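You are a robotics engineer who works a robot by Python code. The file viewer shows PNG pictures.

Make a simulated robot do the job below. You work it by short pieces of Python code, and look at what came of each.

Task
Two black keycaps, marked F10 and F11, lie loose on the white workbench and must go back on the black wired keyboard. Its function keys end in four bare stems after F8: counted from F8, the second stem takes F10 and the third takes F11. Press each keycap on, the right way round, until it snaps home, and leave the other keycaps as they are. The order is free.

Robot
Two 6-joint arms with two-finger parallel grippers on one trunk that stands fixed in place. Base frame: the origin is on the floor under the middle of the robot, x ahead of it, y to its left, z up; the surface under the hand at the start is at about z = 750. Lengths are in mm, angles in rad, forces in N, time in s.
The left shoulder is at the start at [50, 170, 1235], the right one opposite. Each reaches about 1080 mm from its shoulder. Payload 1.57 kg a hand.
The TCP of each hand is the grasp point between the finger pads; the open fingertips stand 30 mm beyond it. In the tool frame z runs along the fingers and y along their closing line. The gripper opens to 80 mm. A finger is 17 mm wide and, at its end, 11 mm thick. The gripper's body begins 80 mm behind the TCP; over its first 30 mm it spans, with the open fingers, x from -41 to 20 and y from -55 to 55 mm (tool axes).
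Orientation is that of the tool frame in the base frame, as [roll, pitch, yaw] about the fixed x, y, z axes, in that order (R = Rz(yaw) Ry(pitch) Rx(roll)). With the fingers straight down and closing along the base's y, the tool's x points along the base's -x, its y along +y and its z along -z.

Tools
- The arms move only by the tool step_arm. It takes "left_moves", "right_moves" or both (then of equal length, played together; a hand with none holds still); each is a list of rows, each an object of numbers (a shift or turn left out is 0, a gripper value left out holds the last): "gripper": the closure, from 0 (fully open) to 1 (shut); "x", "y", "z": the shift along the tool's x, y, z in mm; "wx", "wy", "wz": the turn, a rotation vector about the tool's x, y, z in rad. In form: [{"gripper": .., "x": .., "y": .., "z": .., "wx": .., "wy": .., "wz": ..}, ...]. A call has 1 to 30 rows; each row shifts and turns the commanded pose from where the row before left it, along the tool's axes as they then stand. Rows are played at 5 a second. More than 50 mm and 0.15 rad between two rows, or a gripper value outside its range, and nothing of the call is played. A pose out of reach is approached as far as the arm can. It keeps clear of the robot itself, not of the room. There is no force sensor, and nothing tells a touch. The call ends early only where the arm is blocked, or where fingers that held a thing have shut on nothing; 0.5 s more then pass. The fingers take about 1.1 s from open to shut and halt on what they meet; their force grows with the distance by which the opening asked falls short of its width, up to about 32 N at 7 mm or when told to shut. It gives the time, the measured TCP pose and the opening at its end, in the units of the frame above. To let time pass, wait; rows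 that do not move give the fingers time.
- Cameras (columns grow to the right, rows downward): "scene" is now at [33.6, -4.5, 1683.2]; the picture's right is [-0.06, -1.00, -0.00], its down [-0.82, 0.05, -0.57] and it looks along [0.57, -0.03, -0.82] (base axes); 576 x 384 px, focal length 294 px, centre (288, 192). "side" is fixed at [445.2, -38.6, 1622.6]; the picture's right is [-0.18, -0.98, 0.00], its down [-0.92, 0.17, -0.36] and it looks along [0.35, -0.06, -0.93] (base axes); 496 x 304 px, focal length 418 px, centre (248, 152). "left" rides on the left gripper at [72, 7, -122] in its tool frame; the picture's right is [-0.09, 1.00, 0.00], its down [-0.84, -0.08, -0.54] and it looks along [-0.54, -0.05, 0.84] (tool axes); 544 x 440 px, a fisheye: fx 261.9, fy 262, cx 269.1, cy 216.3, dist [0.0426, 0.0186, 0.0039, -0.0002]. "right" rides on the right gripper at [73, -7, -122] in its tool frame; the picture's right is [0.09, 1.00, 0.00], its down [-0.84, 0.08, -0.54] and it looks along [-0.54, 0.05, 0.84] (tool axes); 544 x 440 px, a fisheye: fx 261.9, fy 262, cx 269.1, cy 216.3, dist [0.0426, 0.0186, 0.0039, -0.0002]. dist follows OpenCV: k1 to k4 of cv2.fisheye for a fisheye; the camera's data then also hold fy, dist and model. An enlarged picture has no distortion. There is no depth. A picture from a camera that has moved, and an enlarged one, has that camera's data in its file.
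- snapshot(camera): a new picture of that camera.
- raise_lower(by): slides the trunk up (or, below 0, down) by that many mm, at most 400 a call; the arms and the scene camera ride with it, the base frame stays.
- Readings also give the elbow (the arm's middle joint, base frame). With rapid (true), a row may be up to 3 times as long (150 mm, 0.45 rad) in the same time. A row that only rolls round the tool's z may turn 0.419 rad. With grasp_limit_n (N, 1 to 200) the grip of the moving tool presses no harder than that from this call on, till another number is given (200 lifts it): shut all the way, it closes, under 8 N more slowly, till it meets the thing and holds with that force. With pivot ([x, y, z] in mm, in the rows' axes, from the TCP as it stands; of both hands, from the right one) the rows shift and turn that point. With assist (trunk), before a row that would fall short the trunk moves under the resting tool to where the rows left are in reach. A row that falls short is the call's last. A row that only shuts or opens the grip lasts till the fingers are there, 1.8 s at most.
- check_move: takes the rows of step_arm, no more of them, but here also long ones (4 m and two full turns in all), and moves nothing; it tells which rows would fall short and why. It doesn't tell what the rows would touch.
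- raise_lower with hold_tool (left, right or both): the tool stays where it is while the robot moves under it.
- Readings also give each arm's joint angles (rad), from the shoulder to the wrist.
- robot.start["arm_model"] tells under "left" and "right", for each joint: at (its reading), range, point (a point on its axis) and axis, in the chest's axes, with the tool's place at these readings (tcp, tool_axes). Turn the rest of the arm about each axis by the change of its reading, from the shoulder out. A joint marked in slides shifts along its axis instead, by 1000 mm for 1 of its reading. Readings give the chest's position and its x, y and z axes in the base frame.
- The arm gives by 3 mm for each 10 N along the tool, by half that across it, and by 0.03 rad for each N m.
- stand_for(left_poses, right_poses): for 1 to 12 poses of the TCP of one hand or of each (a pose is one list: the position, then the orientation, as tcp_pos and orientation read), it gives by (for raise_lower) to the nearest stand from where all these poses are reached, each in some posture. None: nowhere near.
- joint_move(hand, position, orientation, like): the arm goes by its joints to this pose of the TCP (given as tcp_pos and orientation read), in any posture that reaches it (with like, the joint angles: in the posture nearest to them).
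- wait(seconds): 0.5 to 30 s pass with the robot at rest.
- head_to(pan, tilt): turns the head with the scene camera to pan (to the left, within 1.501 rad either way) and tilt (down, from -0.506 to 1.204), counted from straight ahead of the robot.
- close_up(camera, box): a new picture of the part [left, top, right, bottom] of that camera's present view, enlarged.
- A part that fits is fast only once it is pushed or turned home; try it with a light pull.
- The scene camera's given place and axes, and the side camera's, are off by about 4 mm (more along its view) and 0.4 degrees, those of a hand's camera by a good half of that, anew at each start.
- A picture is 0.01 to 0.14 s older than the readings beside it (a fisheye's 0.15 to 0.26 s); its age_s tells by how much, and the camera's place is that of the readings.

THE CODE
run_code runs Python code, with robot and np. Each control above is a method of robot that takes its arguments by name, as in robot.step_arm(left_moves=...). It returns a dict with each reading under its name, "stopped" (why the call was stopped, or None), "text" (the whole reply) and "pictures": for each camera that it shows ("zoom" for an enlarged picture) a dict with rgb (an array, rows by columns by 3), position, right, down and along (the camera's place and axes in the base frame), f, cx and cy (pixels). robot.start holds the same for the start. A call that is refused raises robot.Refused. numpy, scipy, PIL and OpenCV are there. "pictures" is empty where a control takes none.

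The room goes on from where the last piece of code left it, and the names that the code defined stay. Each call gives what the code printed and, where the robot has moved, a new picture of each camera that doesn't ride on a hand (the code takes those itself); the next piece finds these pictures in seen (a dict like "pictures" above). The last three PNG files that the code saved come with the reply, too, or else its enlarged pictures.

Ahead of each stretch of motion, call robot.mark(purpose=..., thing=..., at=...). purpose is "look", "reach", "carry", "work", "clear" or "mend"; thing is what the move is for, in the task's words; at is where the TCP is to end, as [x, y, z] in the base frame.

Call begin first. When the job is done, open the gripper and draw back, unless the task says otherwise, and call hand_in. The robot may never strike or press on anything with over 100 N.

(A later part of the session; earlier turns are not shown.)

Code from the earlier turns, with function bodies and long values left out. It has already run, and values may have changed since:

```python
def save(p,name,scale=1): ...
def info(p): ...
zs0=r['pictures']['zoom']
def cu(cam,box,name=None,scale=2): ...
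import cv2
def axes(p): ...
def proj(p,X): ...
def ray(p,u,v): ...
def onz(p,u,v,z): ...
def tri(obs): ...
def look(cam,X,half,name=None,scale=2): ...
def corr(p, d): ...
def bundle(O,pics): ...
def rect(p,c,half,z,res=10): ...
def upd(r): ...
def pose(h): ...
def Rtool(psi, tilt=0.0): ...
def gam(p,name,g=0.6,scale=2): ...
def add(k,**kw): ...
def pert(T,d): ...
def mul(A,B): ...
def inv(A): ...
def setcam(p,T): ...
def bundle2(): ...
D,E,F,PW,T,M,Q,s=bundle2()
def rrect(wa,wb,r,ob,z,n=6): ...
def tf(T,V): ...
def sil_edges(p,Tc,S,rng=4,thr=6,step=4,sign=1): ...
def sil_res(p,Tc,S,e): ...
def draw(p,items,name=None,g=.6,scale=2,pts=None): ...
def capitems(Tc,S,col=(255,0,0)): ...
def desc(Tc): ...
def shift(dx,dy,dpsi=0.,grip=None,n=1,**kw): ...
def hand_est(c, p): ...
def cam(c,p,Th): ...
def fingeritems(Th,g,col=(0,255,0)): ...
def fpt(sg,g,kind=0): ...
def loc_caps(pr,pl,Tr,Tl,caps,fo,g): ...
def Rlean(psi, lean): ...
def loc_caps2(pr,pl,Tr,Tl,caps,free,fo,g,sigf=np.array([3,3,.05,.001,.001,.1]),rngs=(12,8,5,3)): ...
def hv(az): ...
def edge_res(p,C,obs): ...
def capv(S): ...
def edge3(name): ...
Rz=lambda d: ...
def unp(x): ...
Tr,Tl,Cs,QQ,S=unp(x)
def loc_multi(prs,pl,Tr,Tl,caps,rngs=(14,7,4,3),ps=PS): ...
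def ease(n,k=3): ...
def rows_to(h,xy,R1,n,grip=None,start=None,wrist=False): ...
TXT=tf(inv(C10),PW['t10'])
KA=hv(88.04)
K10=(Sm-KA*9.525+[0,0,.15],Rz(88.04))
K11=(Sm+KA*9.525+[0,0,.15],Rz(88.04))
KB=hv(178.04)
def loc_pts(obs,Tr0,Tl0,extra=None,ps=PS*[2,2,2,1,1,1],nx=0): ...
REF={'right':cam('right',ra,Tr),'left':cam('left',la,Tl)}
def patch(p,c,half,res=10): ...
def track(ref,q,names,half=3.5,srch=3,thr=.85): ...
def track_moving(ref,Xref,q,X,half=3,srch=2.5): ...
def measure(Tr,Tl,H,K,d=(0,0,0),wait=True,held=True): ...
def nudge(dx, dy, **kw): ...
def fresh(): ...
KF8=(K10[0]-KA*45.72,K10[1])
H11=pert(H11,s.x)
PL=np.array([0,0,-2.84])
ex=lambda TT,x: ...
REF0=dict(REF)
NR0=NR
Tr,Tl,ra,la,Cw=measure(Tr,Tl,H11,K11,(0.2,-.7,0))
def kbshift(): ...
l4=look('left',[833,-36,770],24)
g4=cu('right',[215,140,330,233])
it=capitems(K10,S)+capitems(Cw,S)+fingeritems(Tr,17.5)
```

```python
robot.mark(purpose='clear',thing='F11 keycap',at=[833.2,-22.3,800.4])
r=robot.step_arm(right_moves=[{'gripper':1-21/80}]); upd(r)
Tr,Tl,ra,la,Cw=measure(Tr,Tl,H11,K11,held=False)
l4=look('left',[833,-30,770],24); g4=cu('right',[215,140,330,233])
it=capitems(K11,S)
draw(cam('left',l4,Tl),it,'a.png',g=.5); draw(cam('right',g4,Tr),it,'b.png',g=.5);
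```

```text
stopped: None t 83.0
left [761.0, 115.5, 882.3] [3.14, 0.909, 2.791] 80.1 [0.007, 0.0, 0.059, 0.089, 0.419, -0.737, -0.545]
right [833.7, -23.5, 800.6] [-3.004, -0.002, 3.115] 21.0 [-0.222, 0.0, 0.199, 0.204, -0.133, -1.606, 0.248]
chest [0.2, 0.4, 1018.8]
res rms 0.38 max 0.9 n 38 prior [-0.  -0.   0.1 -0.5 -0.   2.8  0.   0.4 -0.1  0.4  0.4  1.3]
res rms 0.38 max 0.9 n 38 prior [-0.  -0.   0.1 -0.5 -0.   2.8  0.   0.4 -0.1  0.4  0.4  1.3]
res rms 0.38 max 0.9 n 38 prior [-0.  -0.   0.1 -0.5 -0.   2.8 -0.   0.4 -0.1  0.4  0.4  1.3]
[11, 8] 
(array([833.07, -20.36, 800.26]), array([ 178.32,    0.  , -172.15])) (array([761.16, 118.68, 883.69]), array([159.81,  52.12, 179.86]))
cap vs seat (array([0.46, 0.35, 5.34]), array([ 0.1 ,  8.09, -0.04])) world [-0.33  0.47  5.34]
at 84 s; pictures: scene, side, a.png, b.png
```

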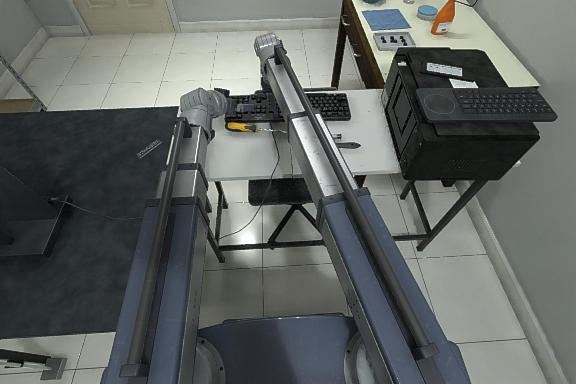

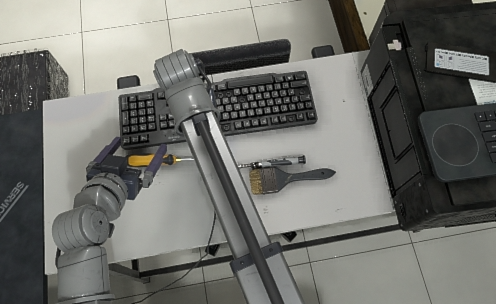

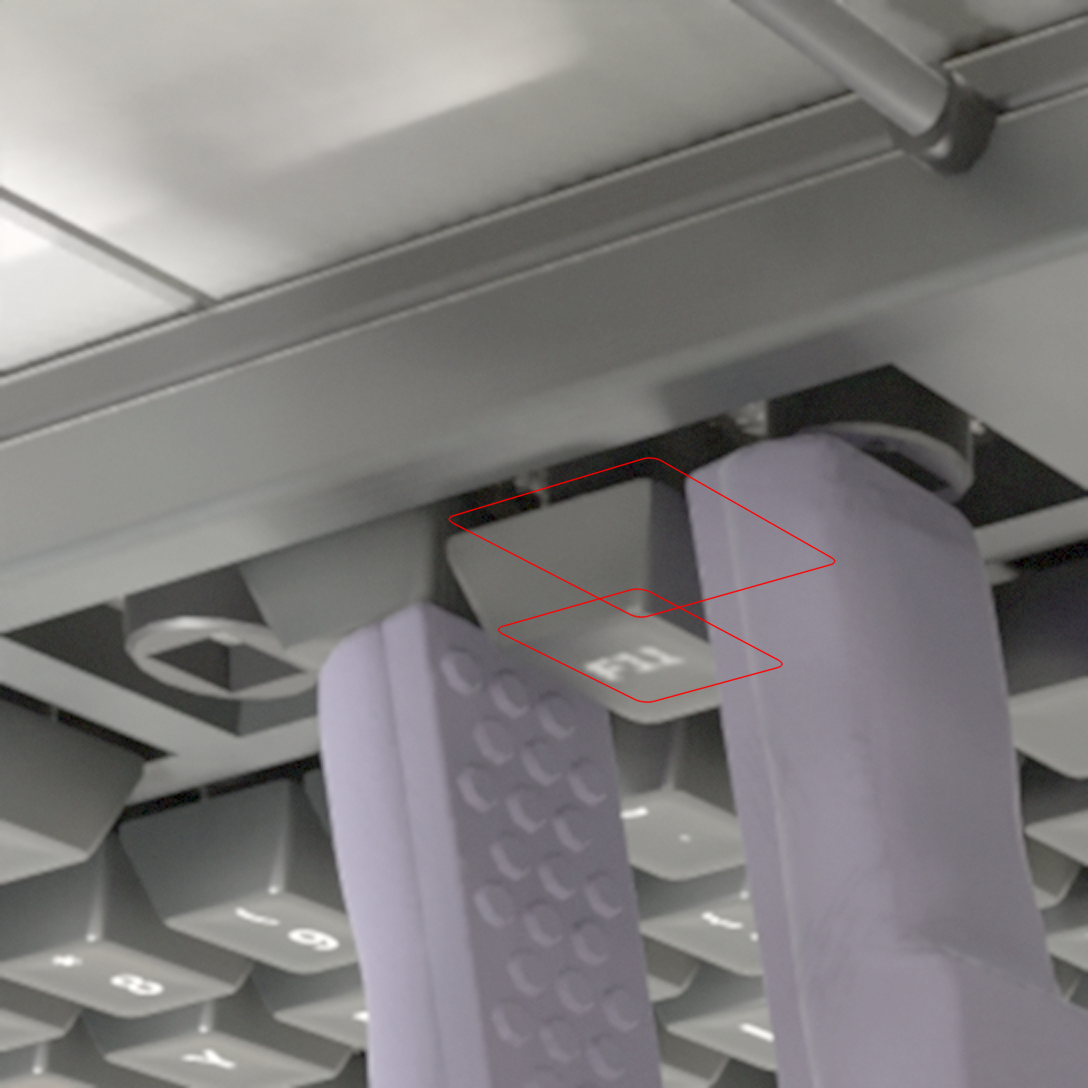

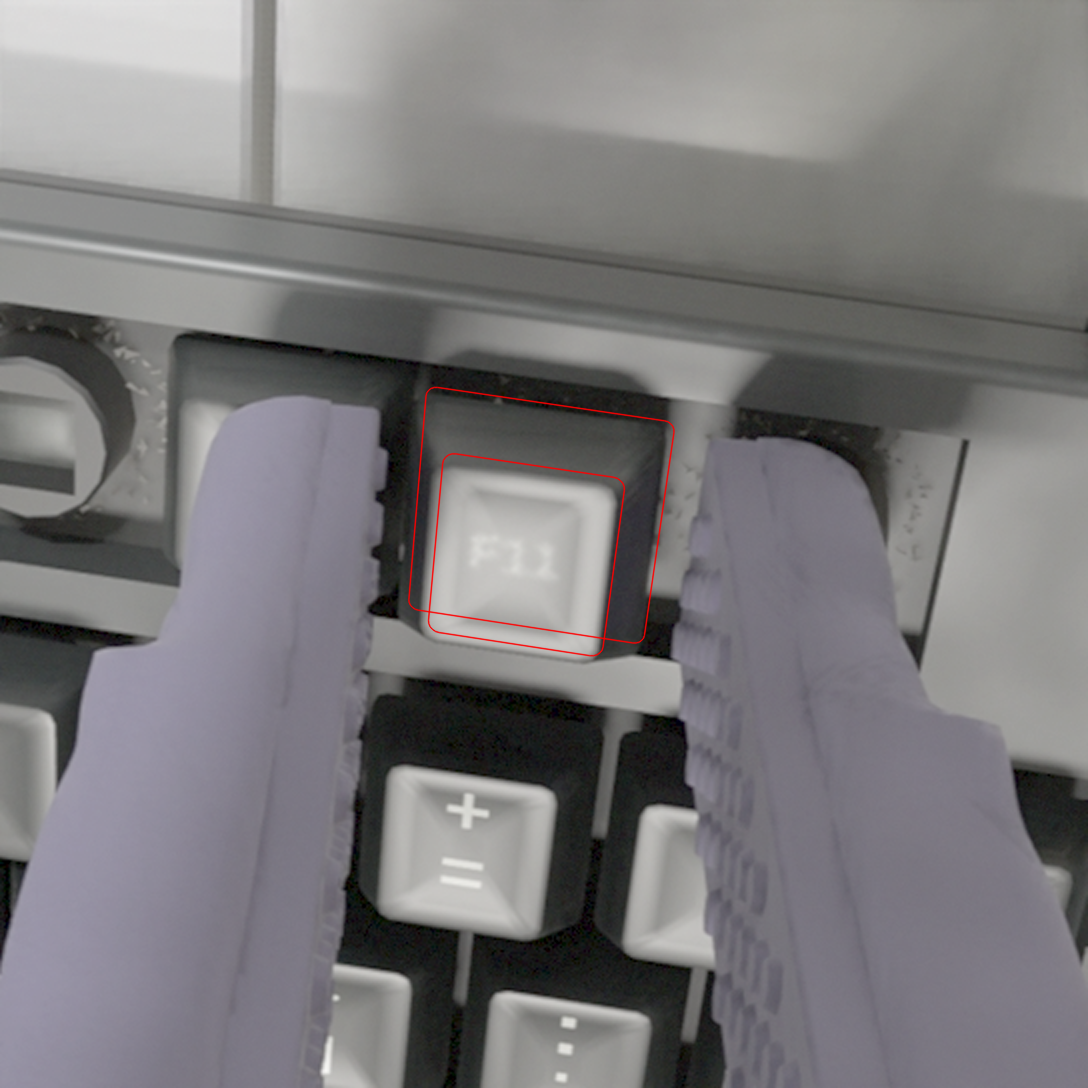

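```python
X=tri([(cam('right',g4,Tr),513/2,555/2),(cam('left',l4,Tl),634/2,664/2)]); print('loose offset',tf(inv(K11),X[0])-TXT,X[1])
tgt=K11[0]+KA*2.0+KB*0.2
robot.mark(purpose='reach',thing='F11 keycap',at=[833.3,-24.5,810])
r=robot.raise_lower(by=12); upd(r)
rr,pr=rows_to('right',tgt,Rtool(178.0),5,grip=1.0,start=(Tr[0]+[0,0,11.6],Tr[1]))
r=robot.step_arm(right_moves=rr,grasp_limit_n=10); upd(r)
REF['right']=REF0['right']; NR=NR0; NL=['W1','W3','W4','F8','kF7','k8','k7','ksc']
Tr,Tl,ra,la,Cw=measure(Tr,(Tl[0]+[0,0,2],Tl[1]),H11,K11,d=pr-Tr[0],held=False)
print('tip',tf(mul(inv(K11),Tr),np.array([0,0,F[0]])), 'R-L',Tr[0][2]-Tl[0][2])
it=capitems(K10,S)+capitems(K11,S)+fingeritems(Tr,0)
draw(cam('right',ra,Tr),it,'a.png'); draw(cam('left',la,Tl),it,'b.png',g=.5);
```

```text
loose offset [-0.46 -0.03  1.37] [np.float64(0.1644758572195836), np.float64(0.1644758572198515)]
stopped: None t 84.4
left [761.9, 114.8, 895.5] [3.14, 0.909, 2.794] 80.1 [0.007, 0.0, 0.059, 0.089, 0.417, -0.738, -0.543]
right [832.5, -22.8, 811.3] [-3.004, -0.001, 3.113] 21.1 [-0.223, 0.0, 0.199, 0.204, -0.133, -1.606, 0.248]
chest [1.8, 1.0, 1031.2]
lowest tip 779.79977816837 max turn 0.04571667480030661
stopped: None t 85.9
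left [761.7, 114.6, 895.5] [3.137, 0.908, 2.792] 80.1 [0.007, 0.0, 0.059, 0.089, 0.419, -0.737, -0.543]
right [833.0, -25.6, 809.2] [-3.139, -0.004, 3.109] 0.0 [-0.183, 0.0, 0.195, 0.201, -0.003, -1.573, 0.216]
chest [1.8, 1.0, 1030.7]
res rms 0.48 max 1.1 n 36 prior [ 0.1 -0.3  0.  -0.5 -0.1  2.6 -0.1 -0.5 -0.4  0.8  0.1  0.8]
res rms 0.47 max 1.1 n 36 prior [ 0.1 -0.4  0.  -0.5 -0.1  2.6 -0.1 -0.5 -0.4  0.7  0.1  0.8]
res rms 0.47 max 1.1 n 36 prior [ 0.1 -0.4  0.  -0.5 -0.1  2.6 -0.1 -0.5 -0.4  0.7  0.2  0.8]
[10, 8] 
(array([833.33, -22.94, 809.77]), array([ 177.95,   -0.21, -179.72])) (array([760.71, 118.25, 895.65]), array([159.84,  52.14, 179.83]))
cap vs seat (array([ 1.6 ,  0.12, 14.6 ]), array([-0.26,  0.52,  0.19])) world [-0.06  1.6  14.6 ]
tip [ 1.43  0.43 12.93] R-L -85.88775941823837
at 86 s; pictures: scene, side, a.png, b.png
```

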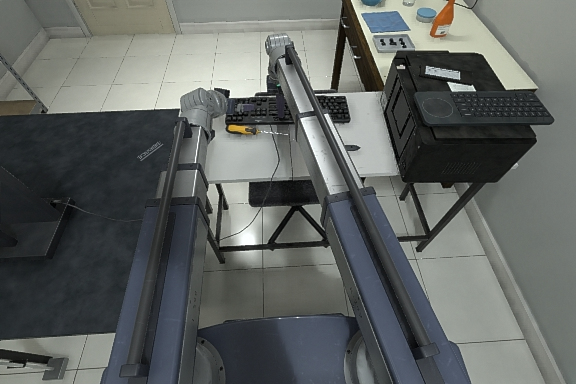

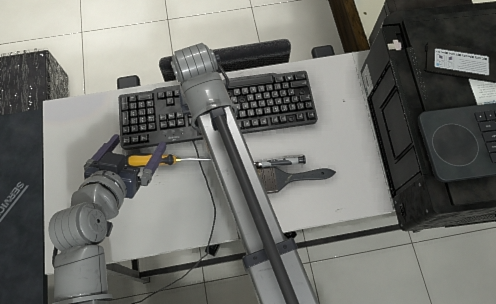

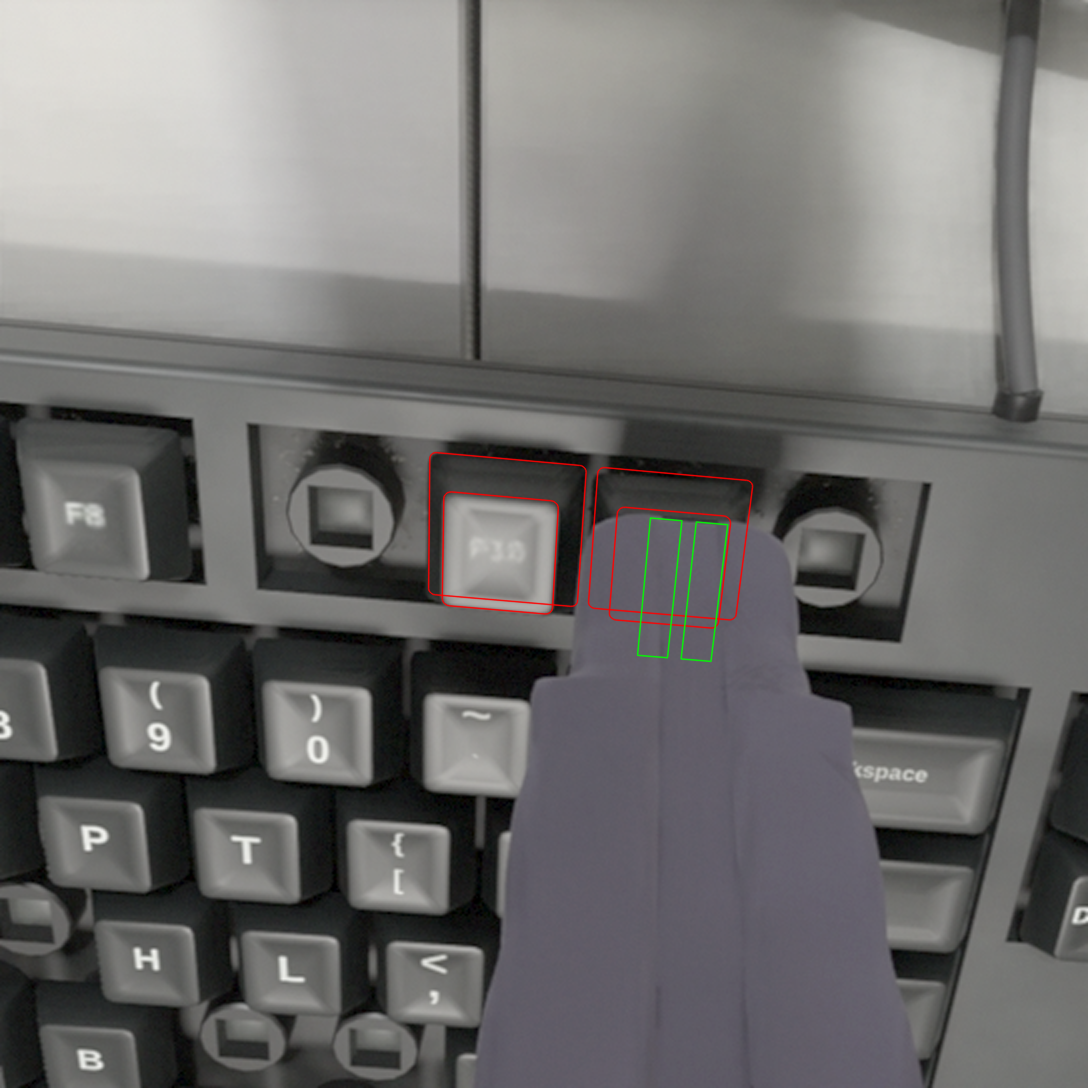

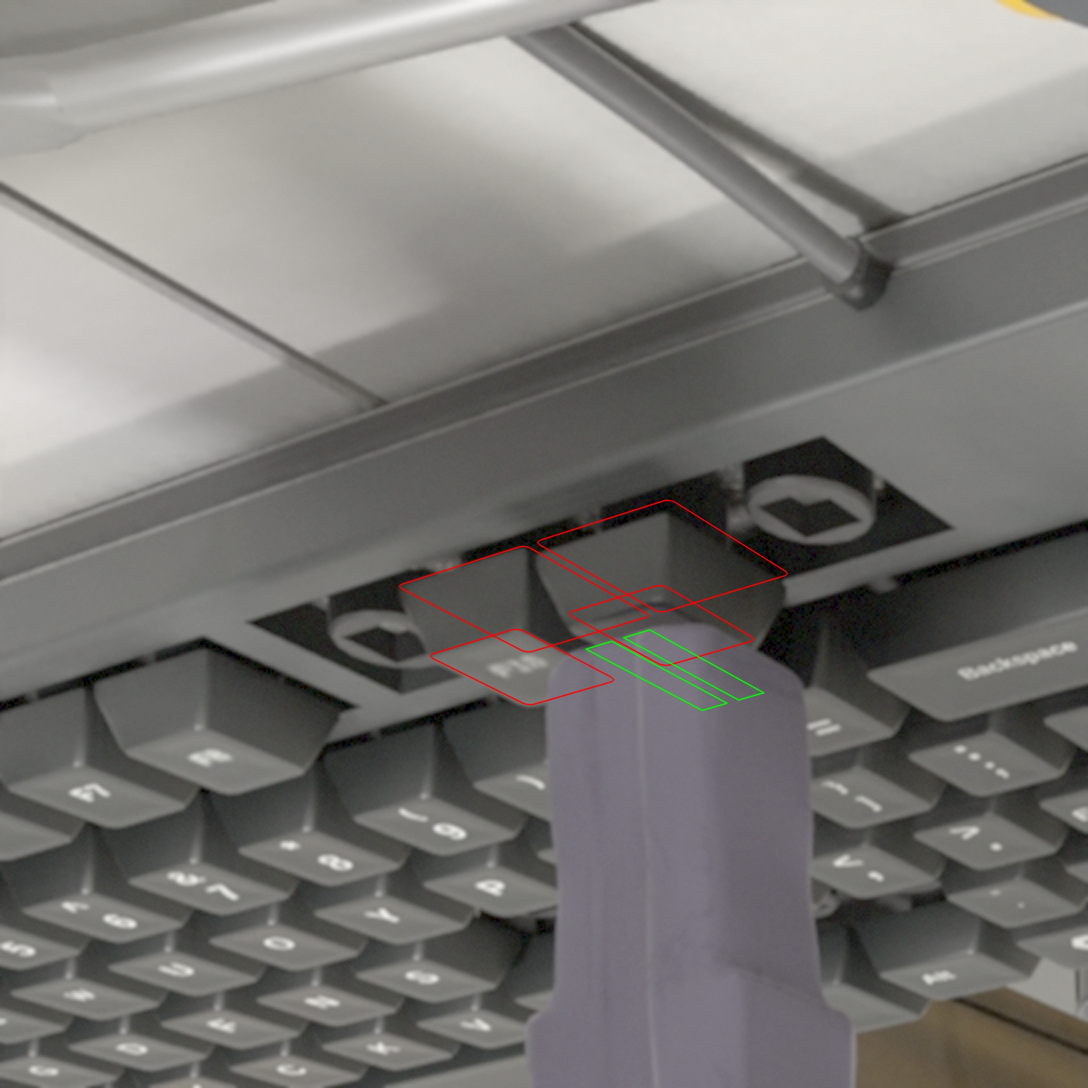

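```python
robot.mark(purpose='work',thing='F11 keycap',at=[833.2,-25.3,801.4])
r=robot.raise_lower(by=-12.7); upd(r)
robot.wait(seconds=0.5)
a,b=fresh()
Tr,Tl,ra,la,Cw=measure((np.r_[Tr[0][:2]-[1,0],801.4],Tr[1]),(b[0]+[0,3,0],b[1]),H11,K11,held=False,wait=False)
print('tip',tf(mul(inv(K11),Tr),np.array([0,0,F[0]])))
l4=look('left',[833,-32,772],26)
it=capitems(K10,S)+capitems(K11,S)+fingeritems(Tr,0)
draw(cam('left',l4,Tl),it,'b.png',g=.5);
```

```text
stopped: the arm was blocked; the commanded pose is now the measured one t 87.4
left [760.8, 115.7, 885.9] [3.137, 0.908, 2.792] 80.1 [0.007, 0.0, 0.059, 0.089, 0.419, -0.738, -0.545]
right [835.4, -25.3, 801.0] [-3.137, -0.004, 3.11] 6.6 [-0.183, 0.0, 0.195, 0.202, -0.003, -1.576, 0.216]
chest [0.7, 0.2, 1021.0]
res rms 0.58 max 1.2 n 34 prior [-1.7  1.9 -0.6 -0.6 -0.1  4.5 -0.3  2.  -1.1  1.4  0.2  2.7]
res rms 0.59 max 1.2 n 34 prior [-1.7  1.9 -0.6 -0.6 -0.1  4.5 -0.3  2.  -1.1  1.5  0.2  2.8]
res rms 0.58 max 1.2 n 34 prior [-1.7  1.9 -0.6 -0.6 -0.1  4.6 -0.3  2.  -1.1  1.4  0.2  2.8]
[9, 8] 
(array([834.39, -20.72, 802.12]), array([ 177.85,   -0.18, -179.78])) (array([760.62, 121.05, 887.71]), array([159.69,  52.1 , 179.74]))
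cap vs seat (array([ 3.88, -0.88,  6.95]), array([-0.36,  0.47,  0.17])) world [1.01 3.85 6.95]
tip [ 3.72 -0.57  5.29]
at 88 s; pictures: scene, side, b.png
```

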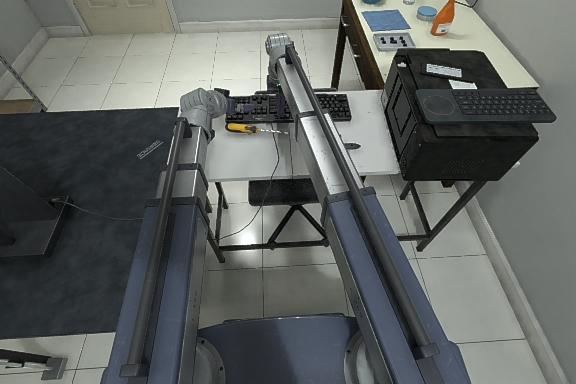

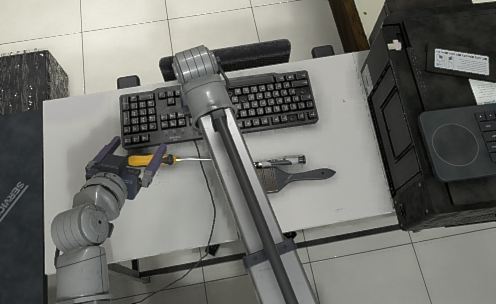

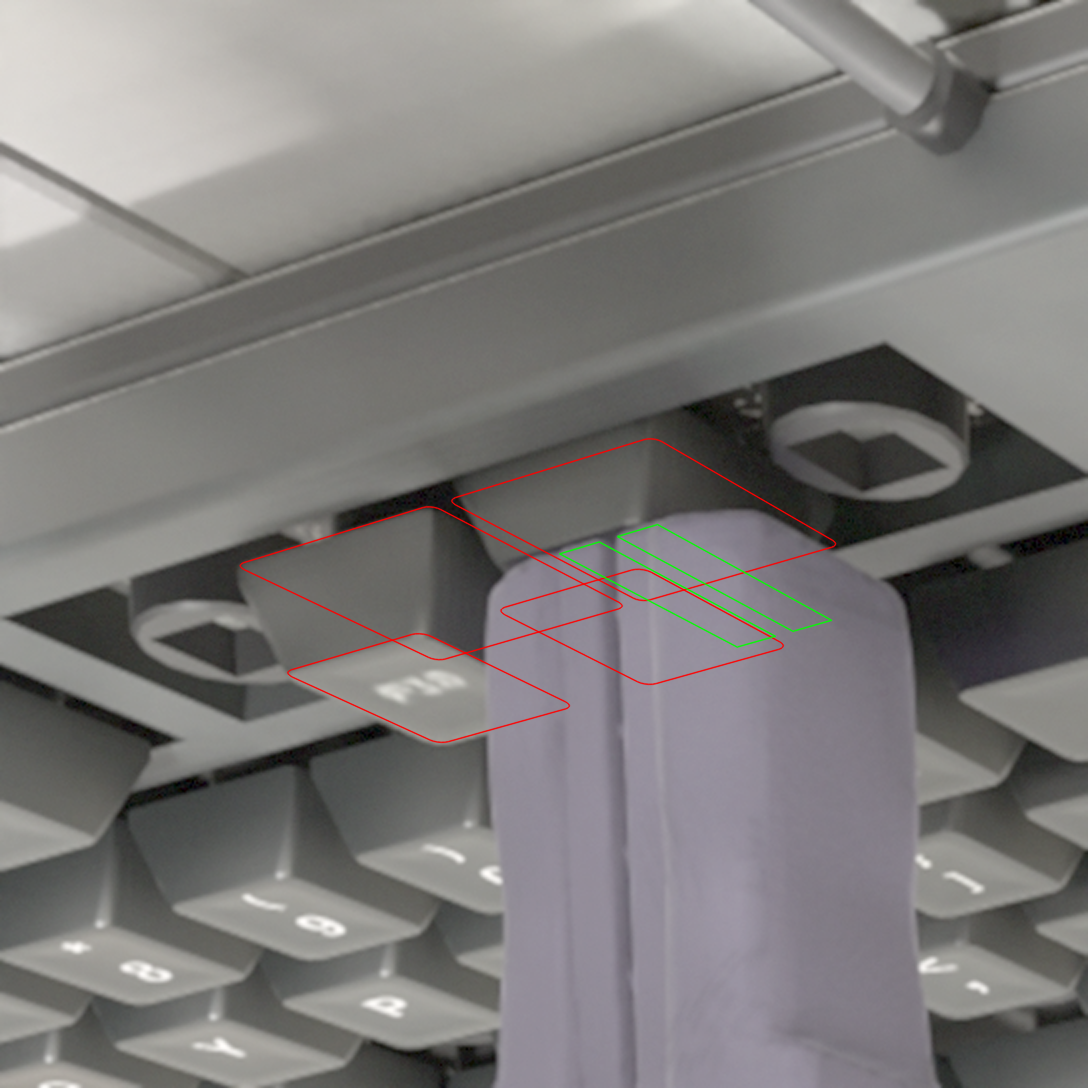

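```python
robot.mark(purpose='clear',thing='F11 keycap',at=[835,-25,822])
r=robot.raise_lower(by=22); upd(r)
r=robot.wait(seconds=0.5); upd(r)
a,b=fresh()
Tr,Tl,ra,la,Cw=measure((np.r_[Tr[0][:2],a[0][2]],Tr[1]),(np.r_[Tl[0][:2],b[0][2]+1],b[1]),H11,K11,held=False,wait=False)
g4=cu('right',[190,130,330,243]); l4=look('left',[833,-50,772],34)
it=capitems(K10,S)+capitems(K11,S)+capitems(KF8,S)
draw(cam('right',g4,Tr),it,'a.png'); draw(cam('left',l4,Tl),it,'b.png',g=.5);
```

```text
stopped: None t 89.1
left [760.2, 114.6, 908.6] [3.137, 0.908, 2.792] 80.1 [0.007, 0.0, 0.059, 0.087, 0.419, -0.737, -0.543]
right [834.5, -25.7, 821.9] [-3.135, -0.003, 3.108] 0.0 [-0.183, 0.0, 0.195, 0.202, -0.003, -1.576, 0.216]
chest [0.7, 0.0, 1044.0]
stopped: None t 89.6
left [760.2, 114.8, 908.7] [3.137, 0.908, 2.792] 80.1 [0.007, 0.0, 0.059, 0.087, 0.419, -0.737, -0.543]
right [834.4, -25.6, 821.9] [-3.135, -0.003, 3.108] 0.0 [-0.183, 0.0, 0.195, 0.202, -0.003, -1.576, 0.216]
chest [0.7, 0.0, 1044.0]
res rms 0.53 max 1.3 n 34 prior [ 0.2 -0.2 -1.  -0.4 -0.   2.9  0.3 -0.3  0.   1.3  0.3  2.5]
res rms 0.55 max 1.3 n 34 prior [ 0.2 -0.2 -1.  -0.4 -0.   2.9  0.3 -0.3  0.   1.3  0.3  2.5]
res rms 0.55 max 1.3 n 34 prior [ 0.2 -0.2 -1.  -0.4 -0.   2.9  0.3 -0.3  0.   1.3  0.3  2.5]
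[9, 8] 
(array([834.17, -20.94, 823.61]), array([ 177.85,   -0.19, -179.73])) (array([760.36, 120.81, 909.41]), array([159.67,  52.09, 179.71]))
cap vs seat (array([ 3.63, -0.65, 28.44]), array([-0.37,  0.51,  0.18])) world [ 0.78  3.61 28.44]
at 90 s; pictures: scene, side, a.png, b.png
```

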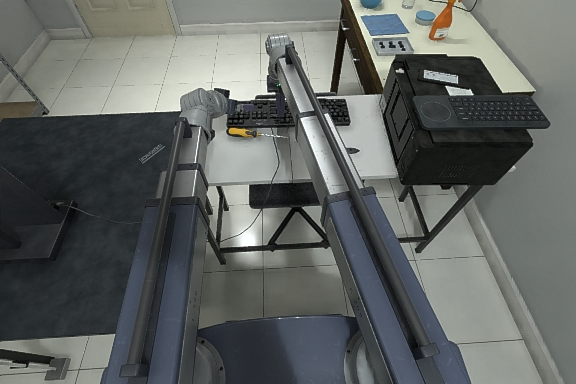

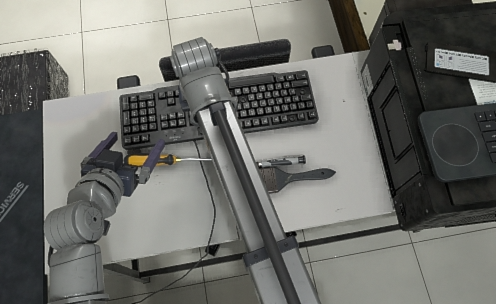

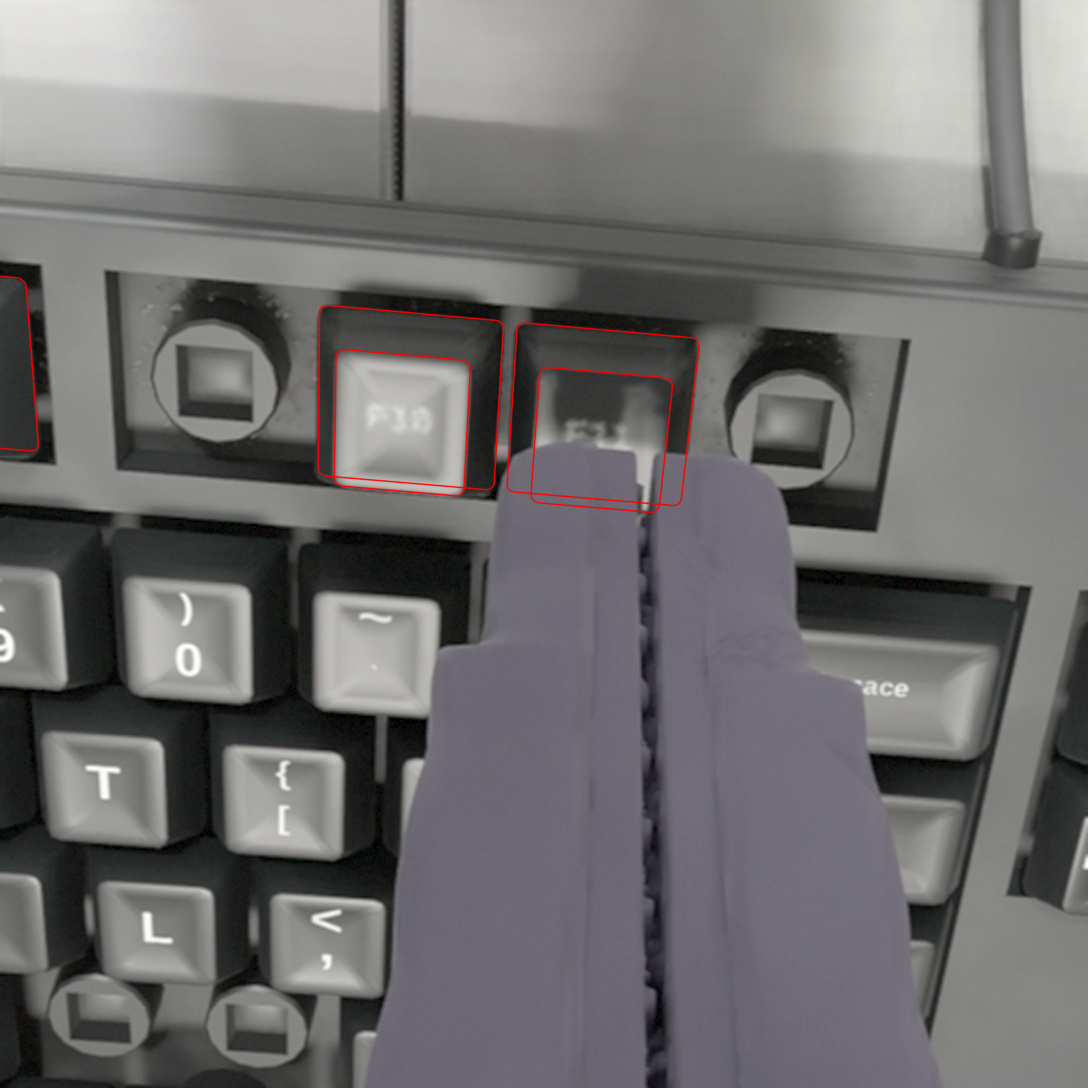

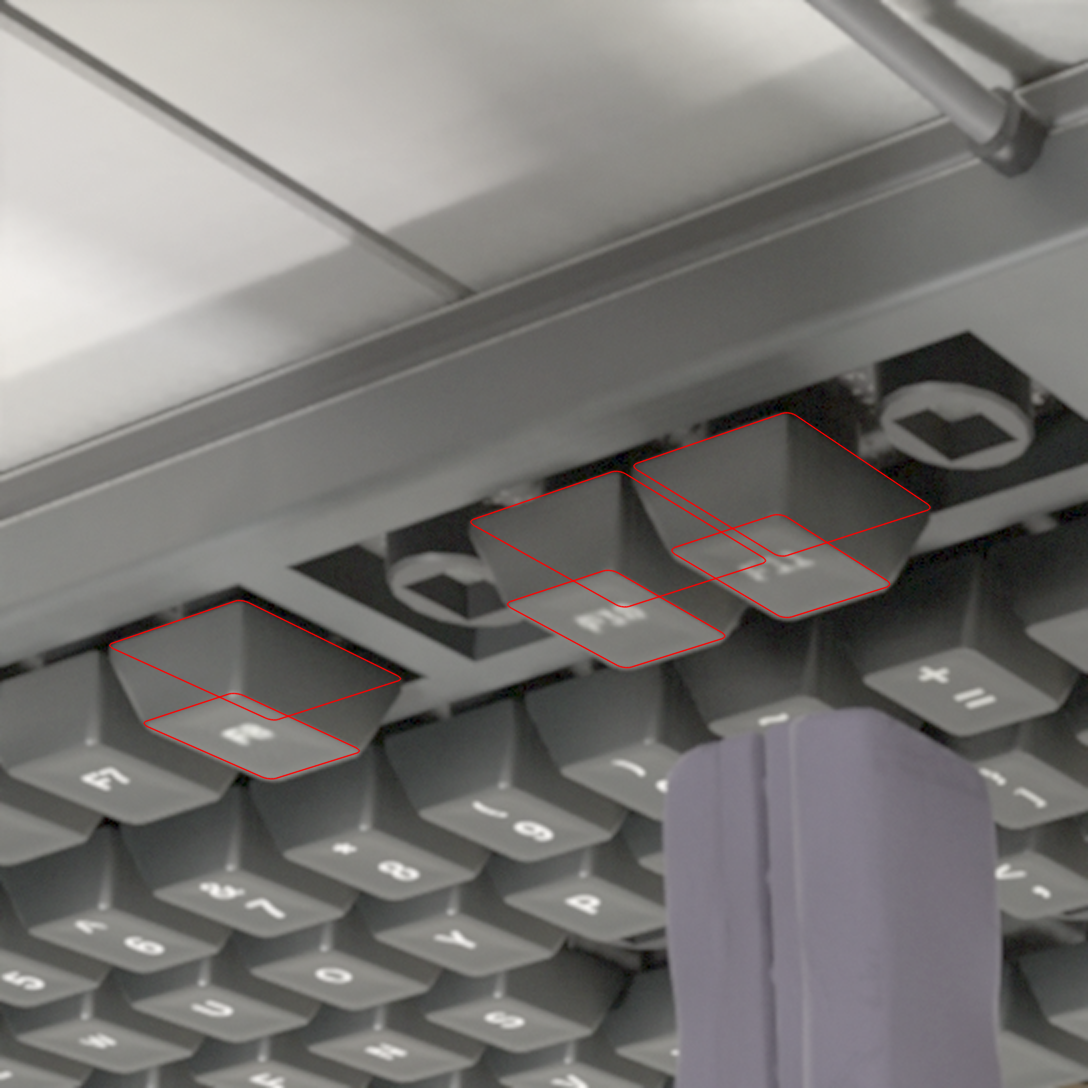

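```python
robot.mark(purpose='clear',thing='keyboard',at=[720,-210,950])
r=robot.raise_lower(by=128); upd(r)
rr,pr=rows_to('right',[720,-210],Rtool(180),9,grip=0.0)
r=robot.step_arm(right_moves=rr,grasp_limit_n=200); upd(r)
r=robot.wait(seconds=0.5)
z=kbshift(); save(z,'a.png',2)
zf=cu('side',[190,110,256,150],'b.png')
```

```text
stopped: None t 91.6
left [760.5, 115.1, 1035.1] [3.137, 0.908, 2.792] 80.1 [0.007, 0.0, 0.059, 0.087, 0.419, -0.737, -0.543]
right [833.8, -25.7, 950.3] [-3.135, -0.003, 3.108] 0.0 [-0.183, 0.0, 0.195, 0.201, -0.003, -1.574, 0.216]
chest [0.9, 0.6, 1170.6]
lowest tip 920.2942291006236 max turn 0.0053440976884526715
stopped: None t 93.8
left [760.9, 115.3, 1036.1] [3.137, 0.908, 2.792] 80.1 [0.007, 0.0, 0.059, 0.087, 0.419, -0.737, -0.543]
right [722.5, -209.9, 951.4] [3.14, -0.003, -3.138] 79.4 [0.061, 0.0, 0.133, 0.138, 0.002, -1.574, -0.065]
chest [0.3, -1.3, 1172.0]
[ 880. -200.  774.] [ 1.25 -4.25] 0.94
[ 890. -130.  774.] [ 0.5  -4.25] 0.98
[880. 130. 774.] [-1.25 -4.25] 0.34
[ 715. -150.  760.] [ 0.25 -0.25] 0.81
at 94 s; pictures: scene, side, a.png, b.png
```

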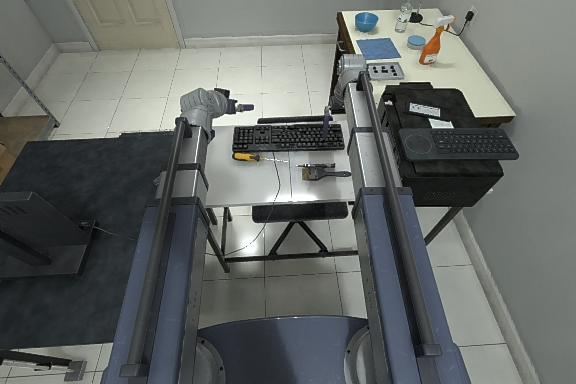

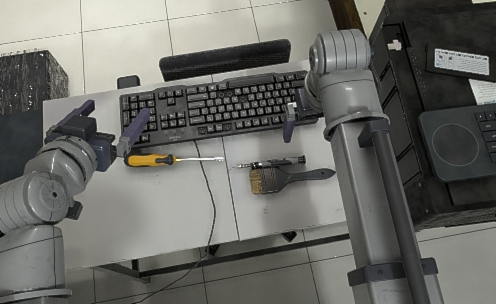

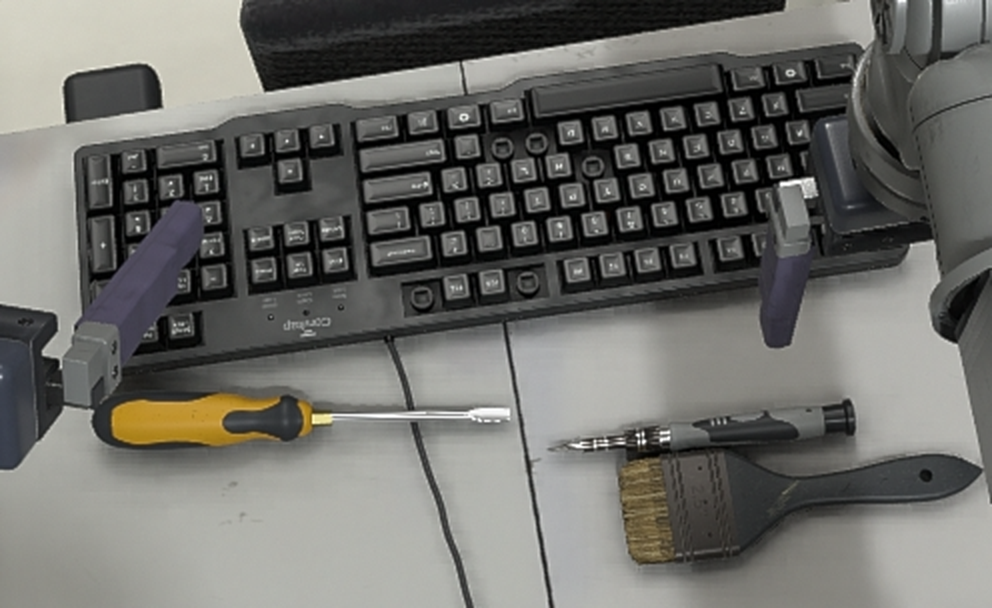

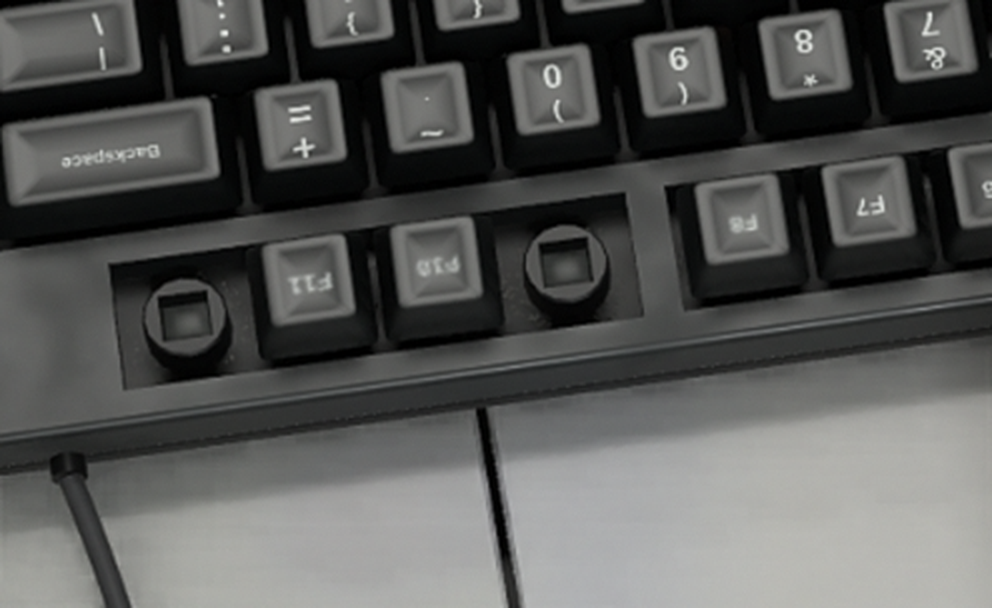

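Request:
hand_in()

```text
Handed in.
```

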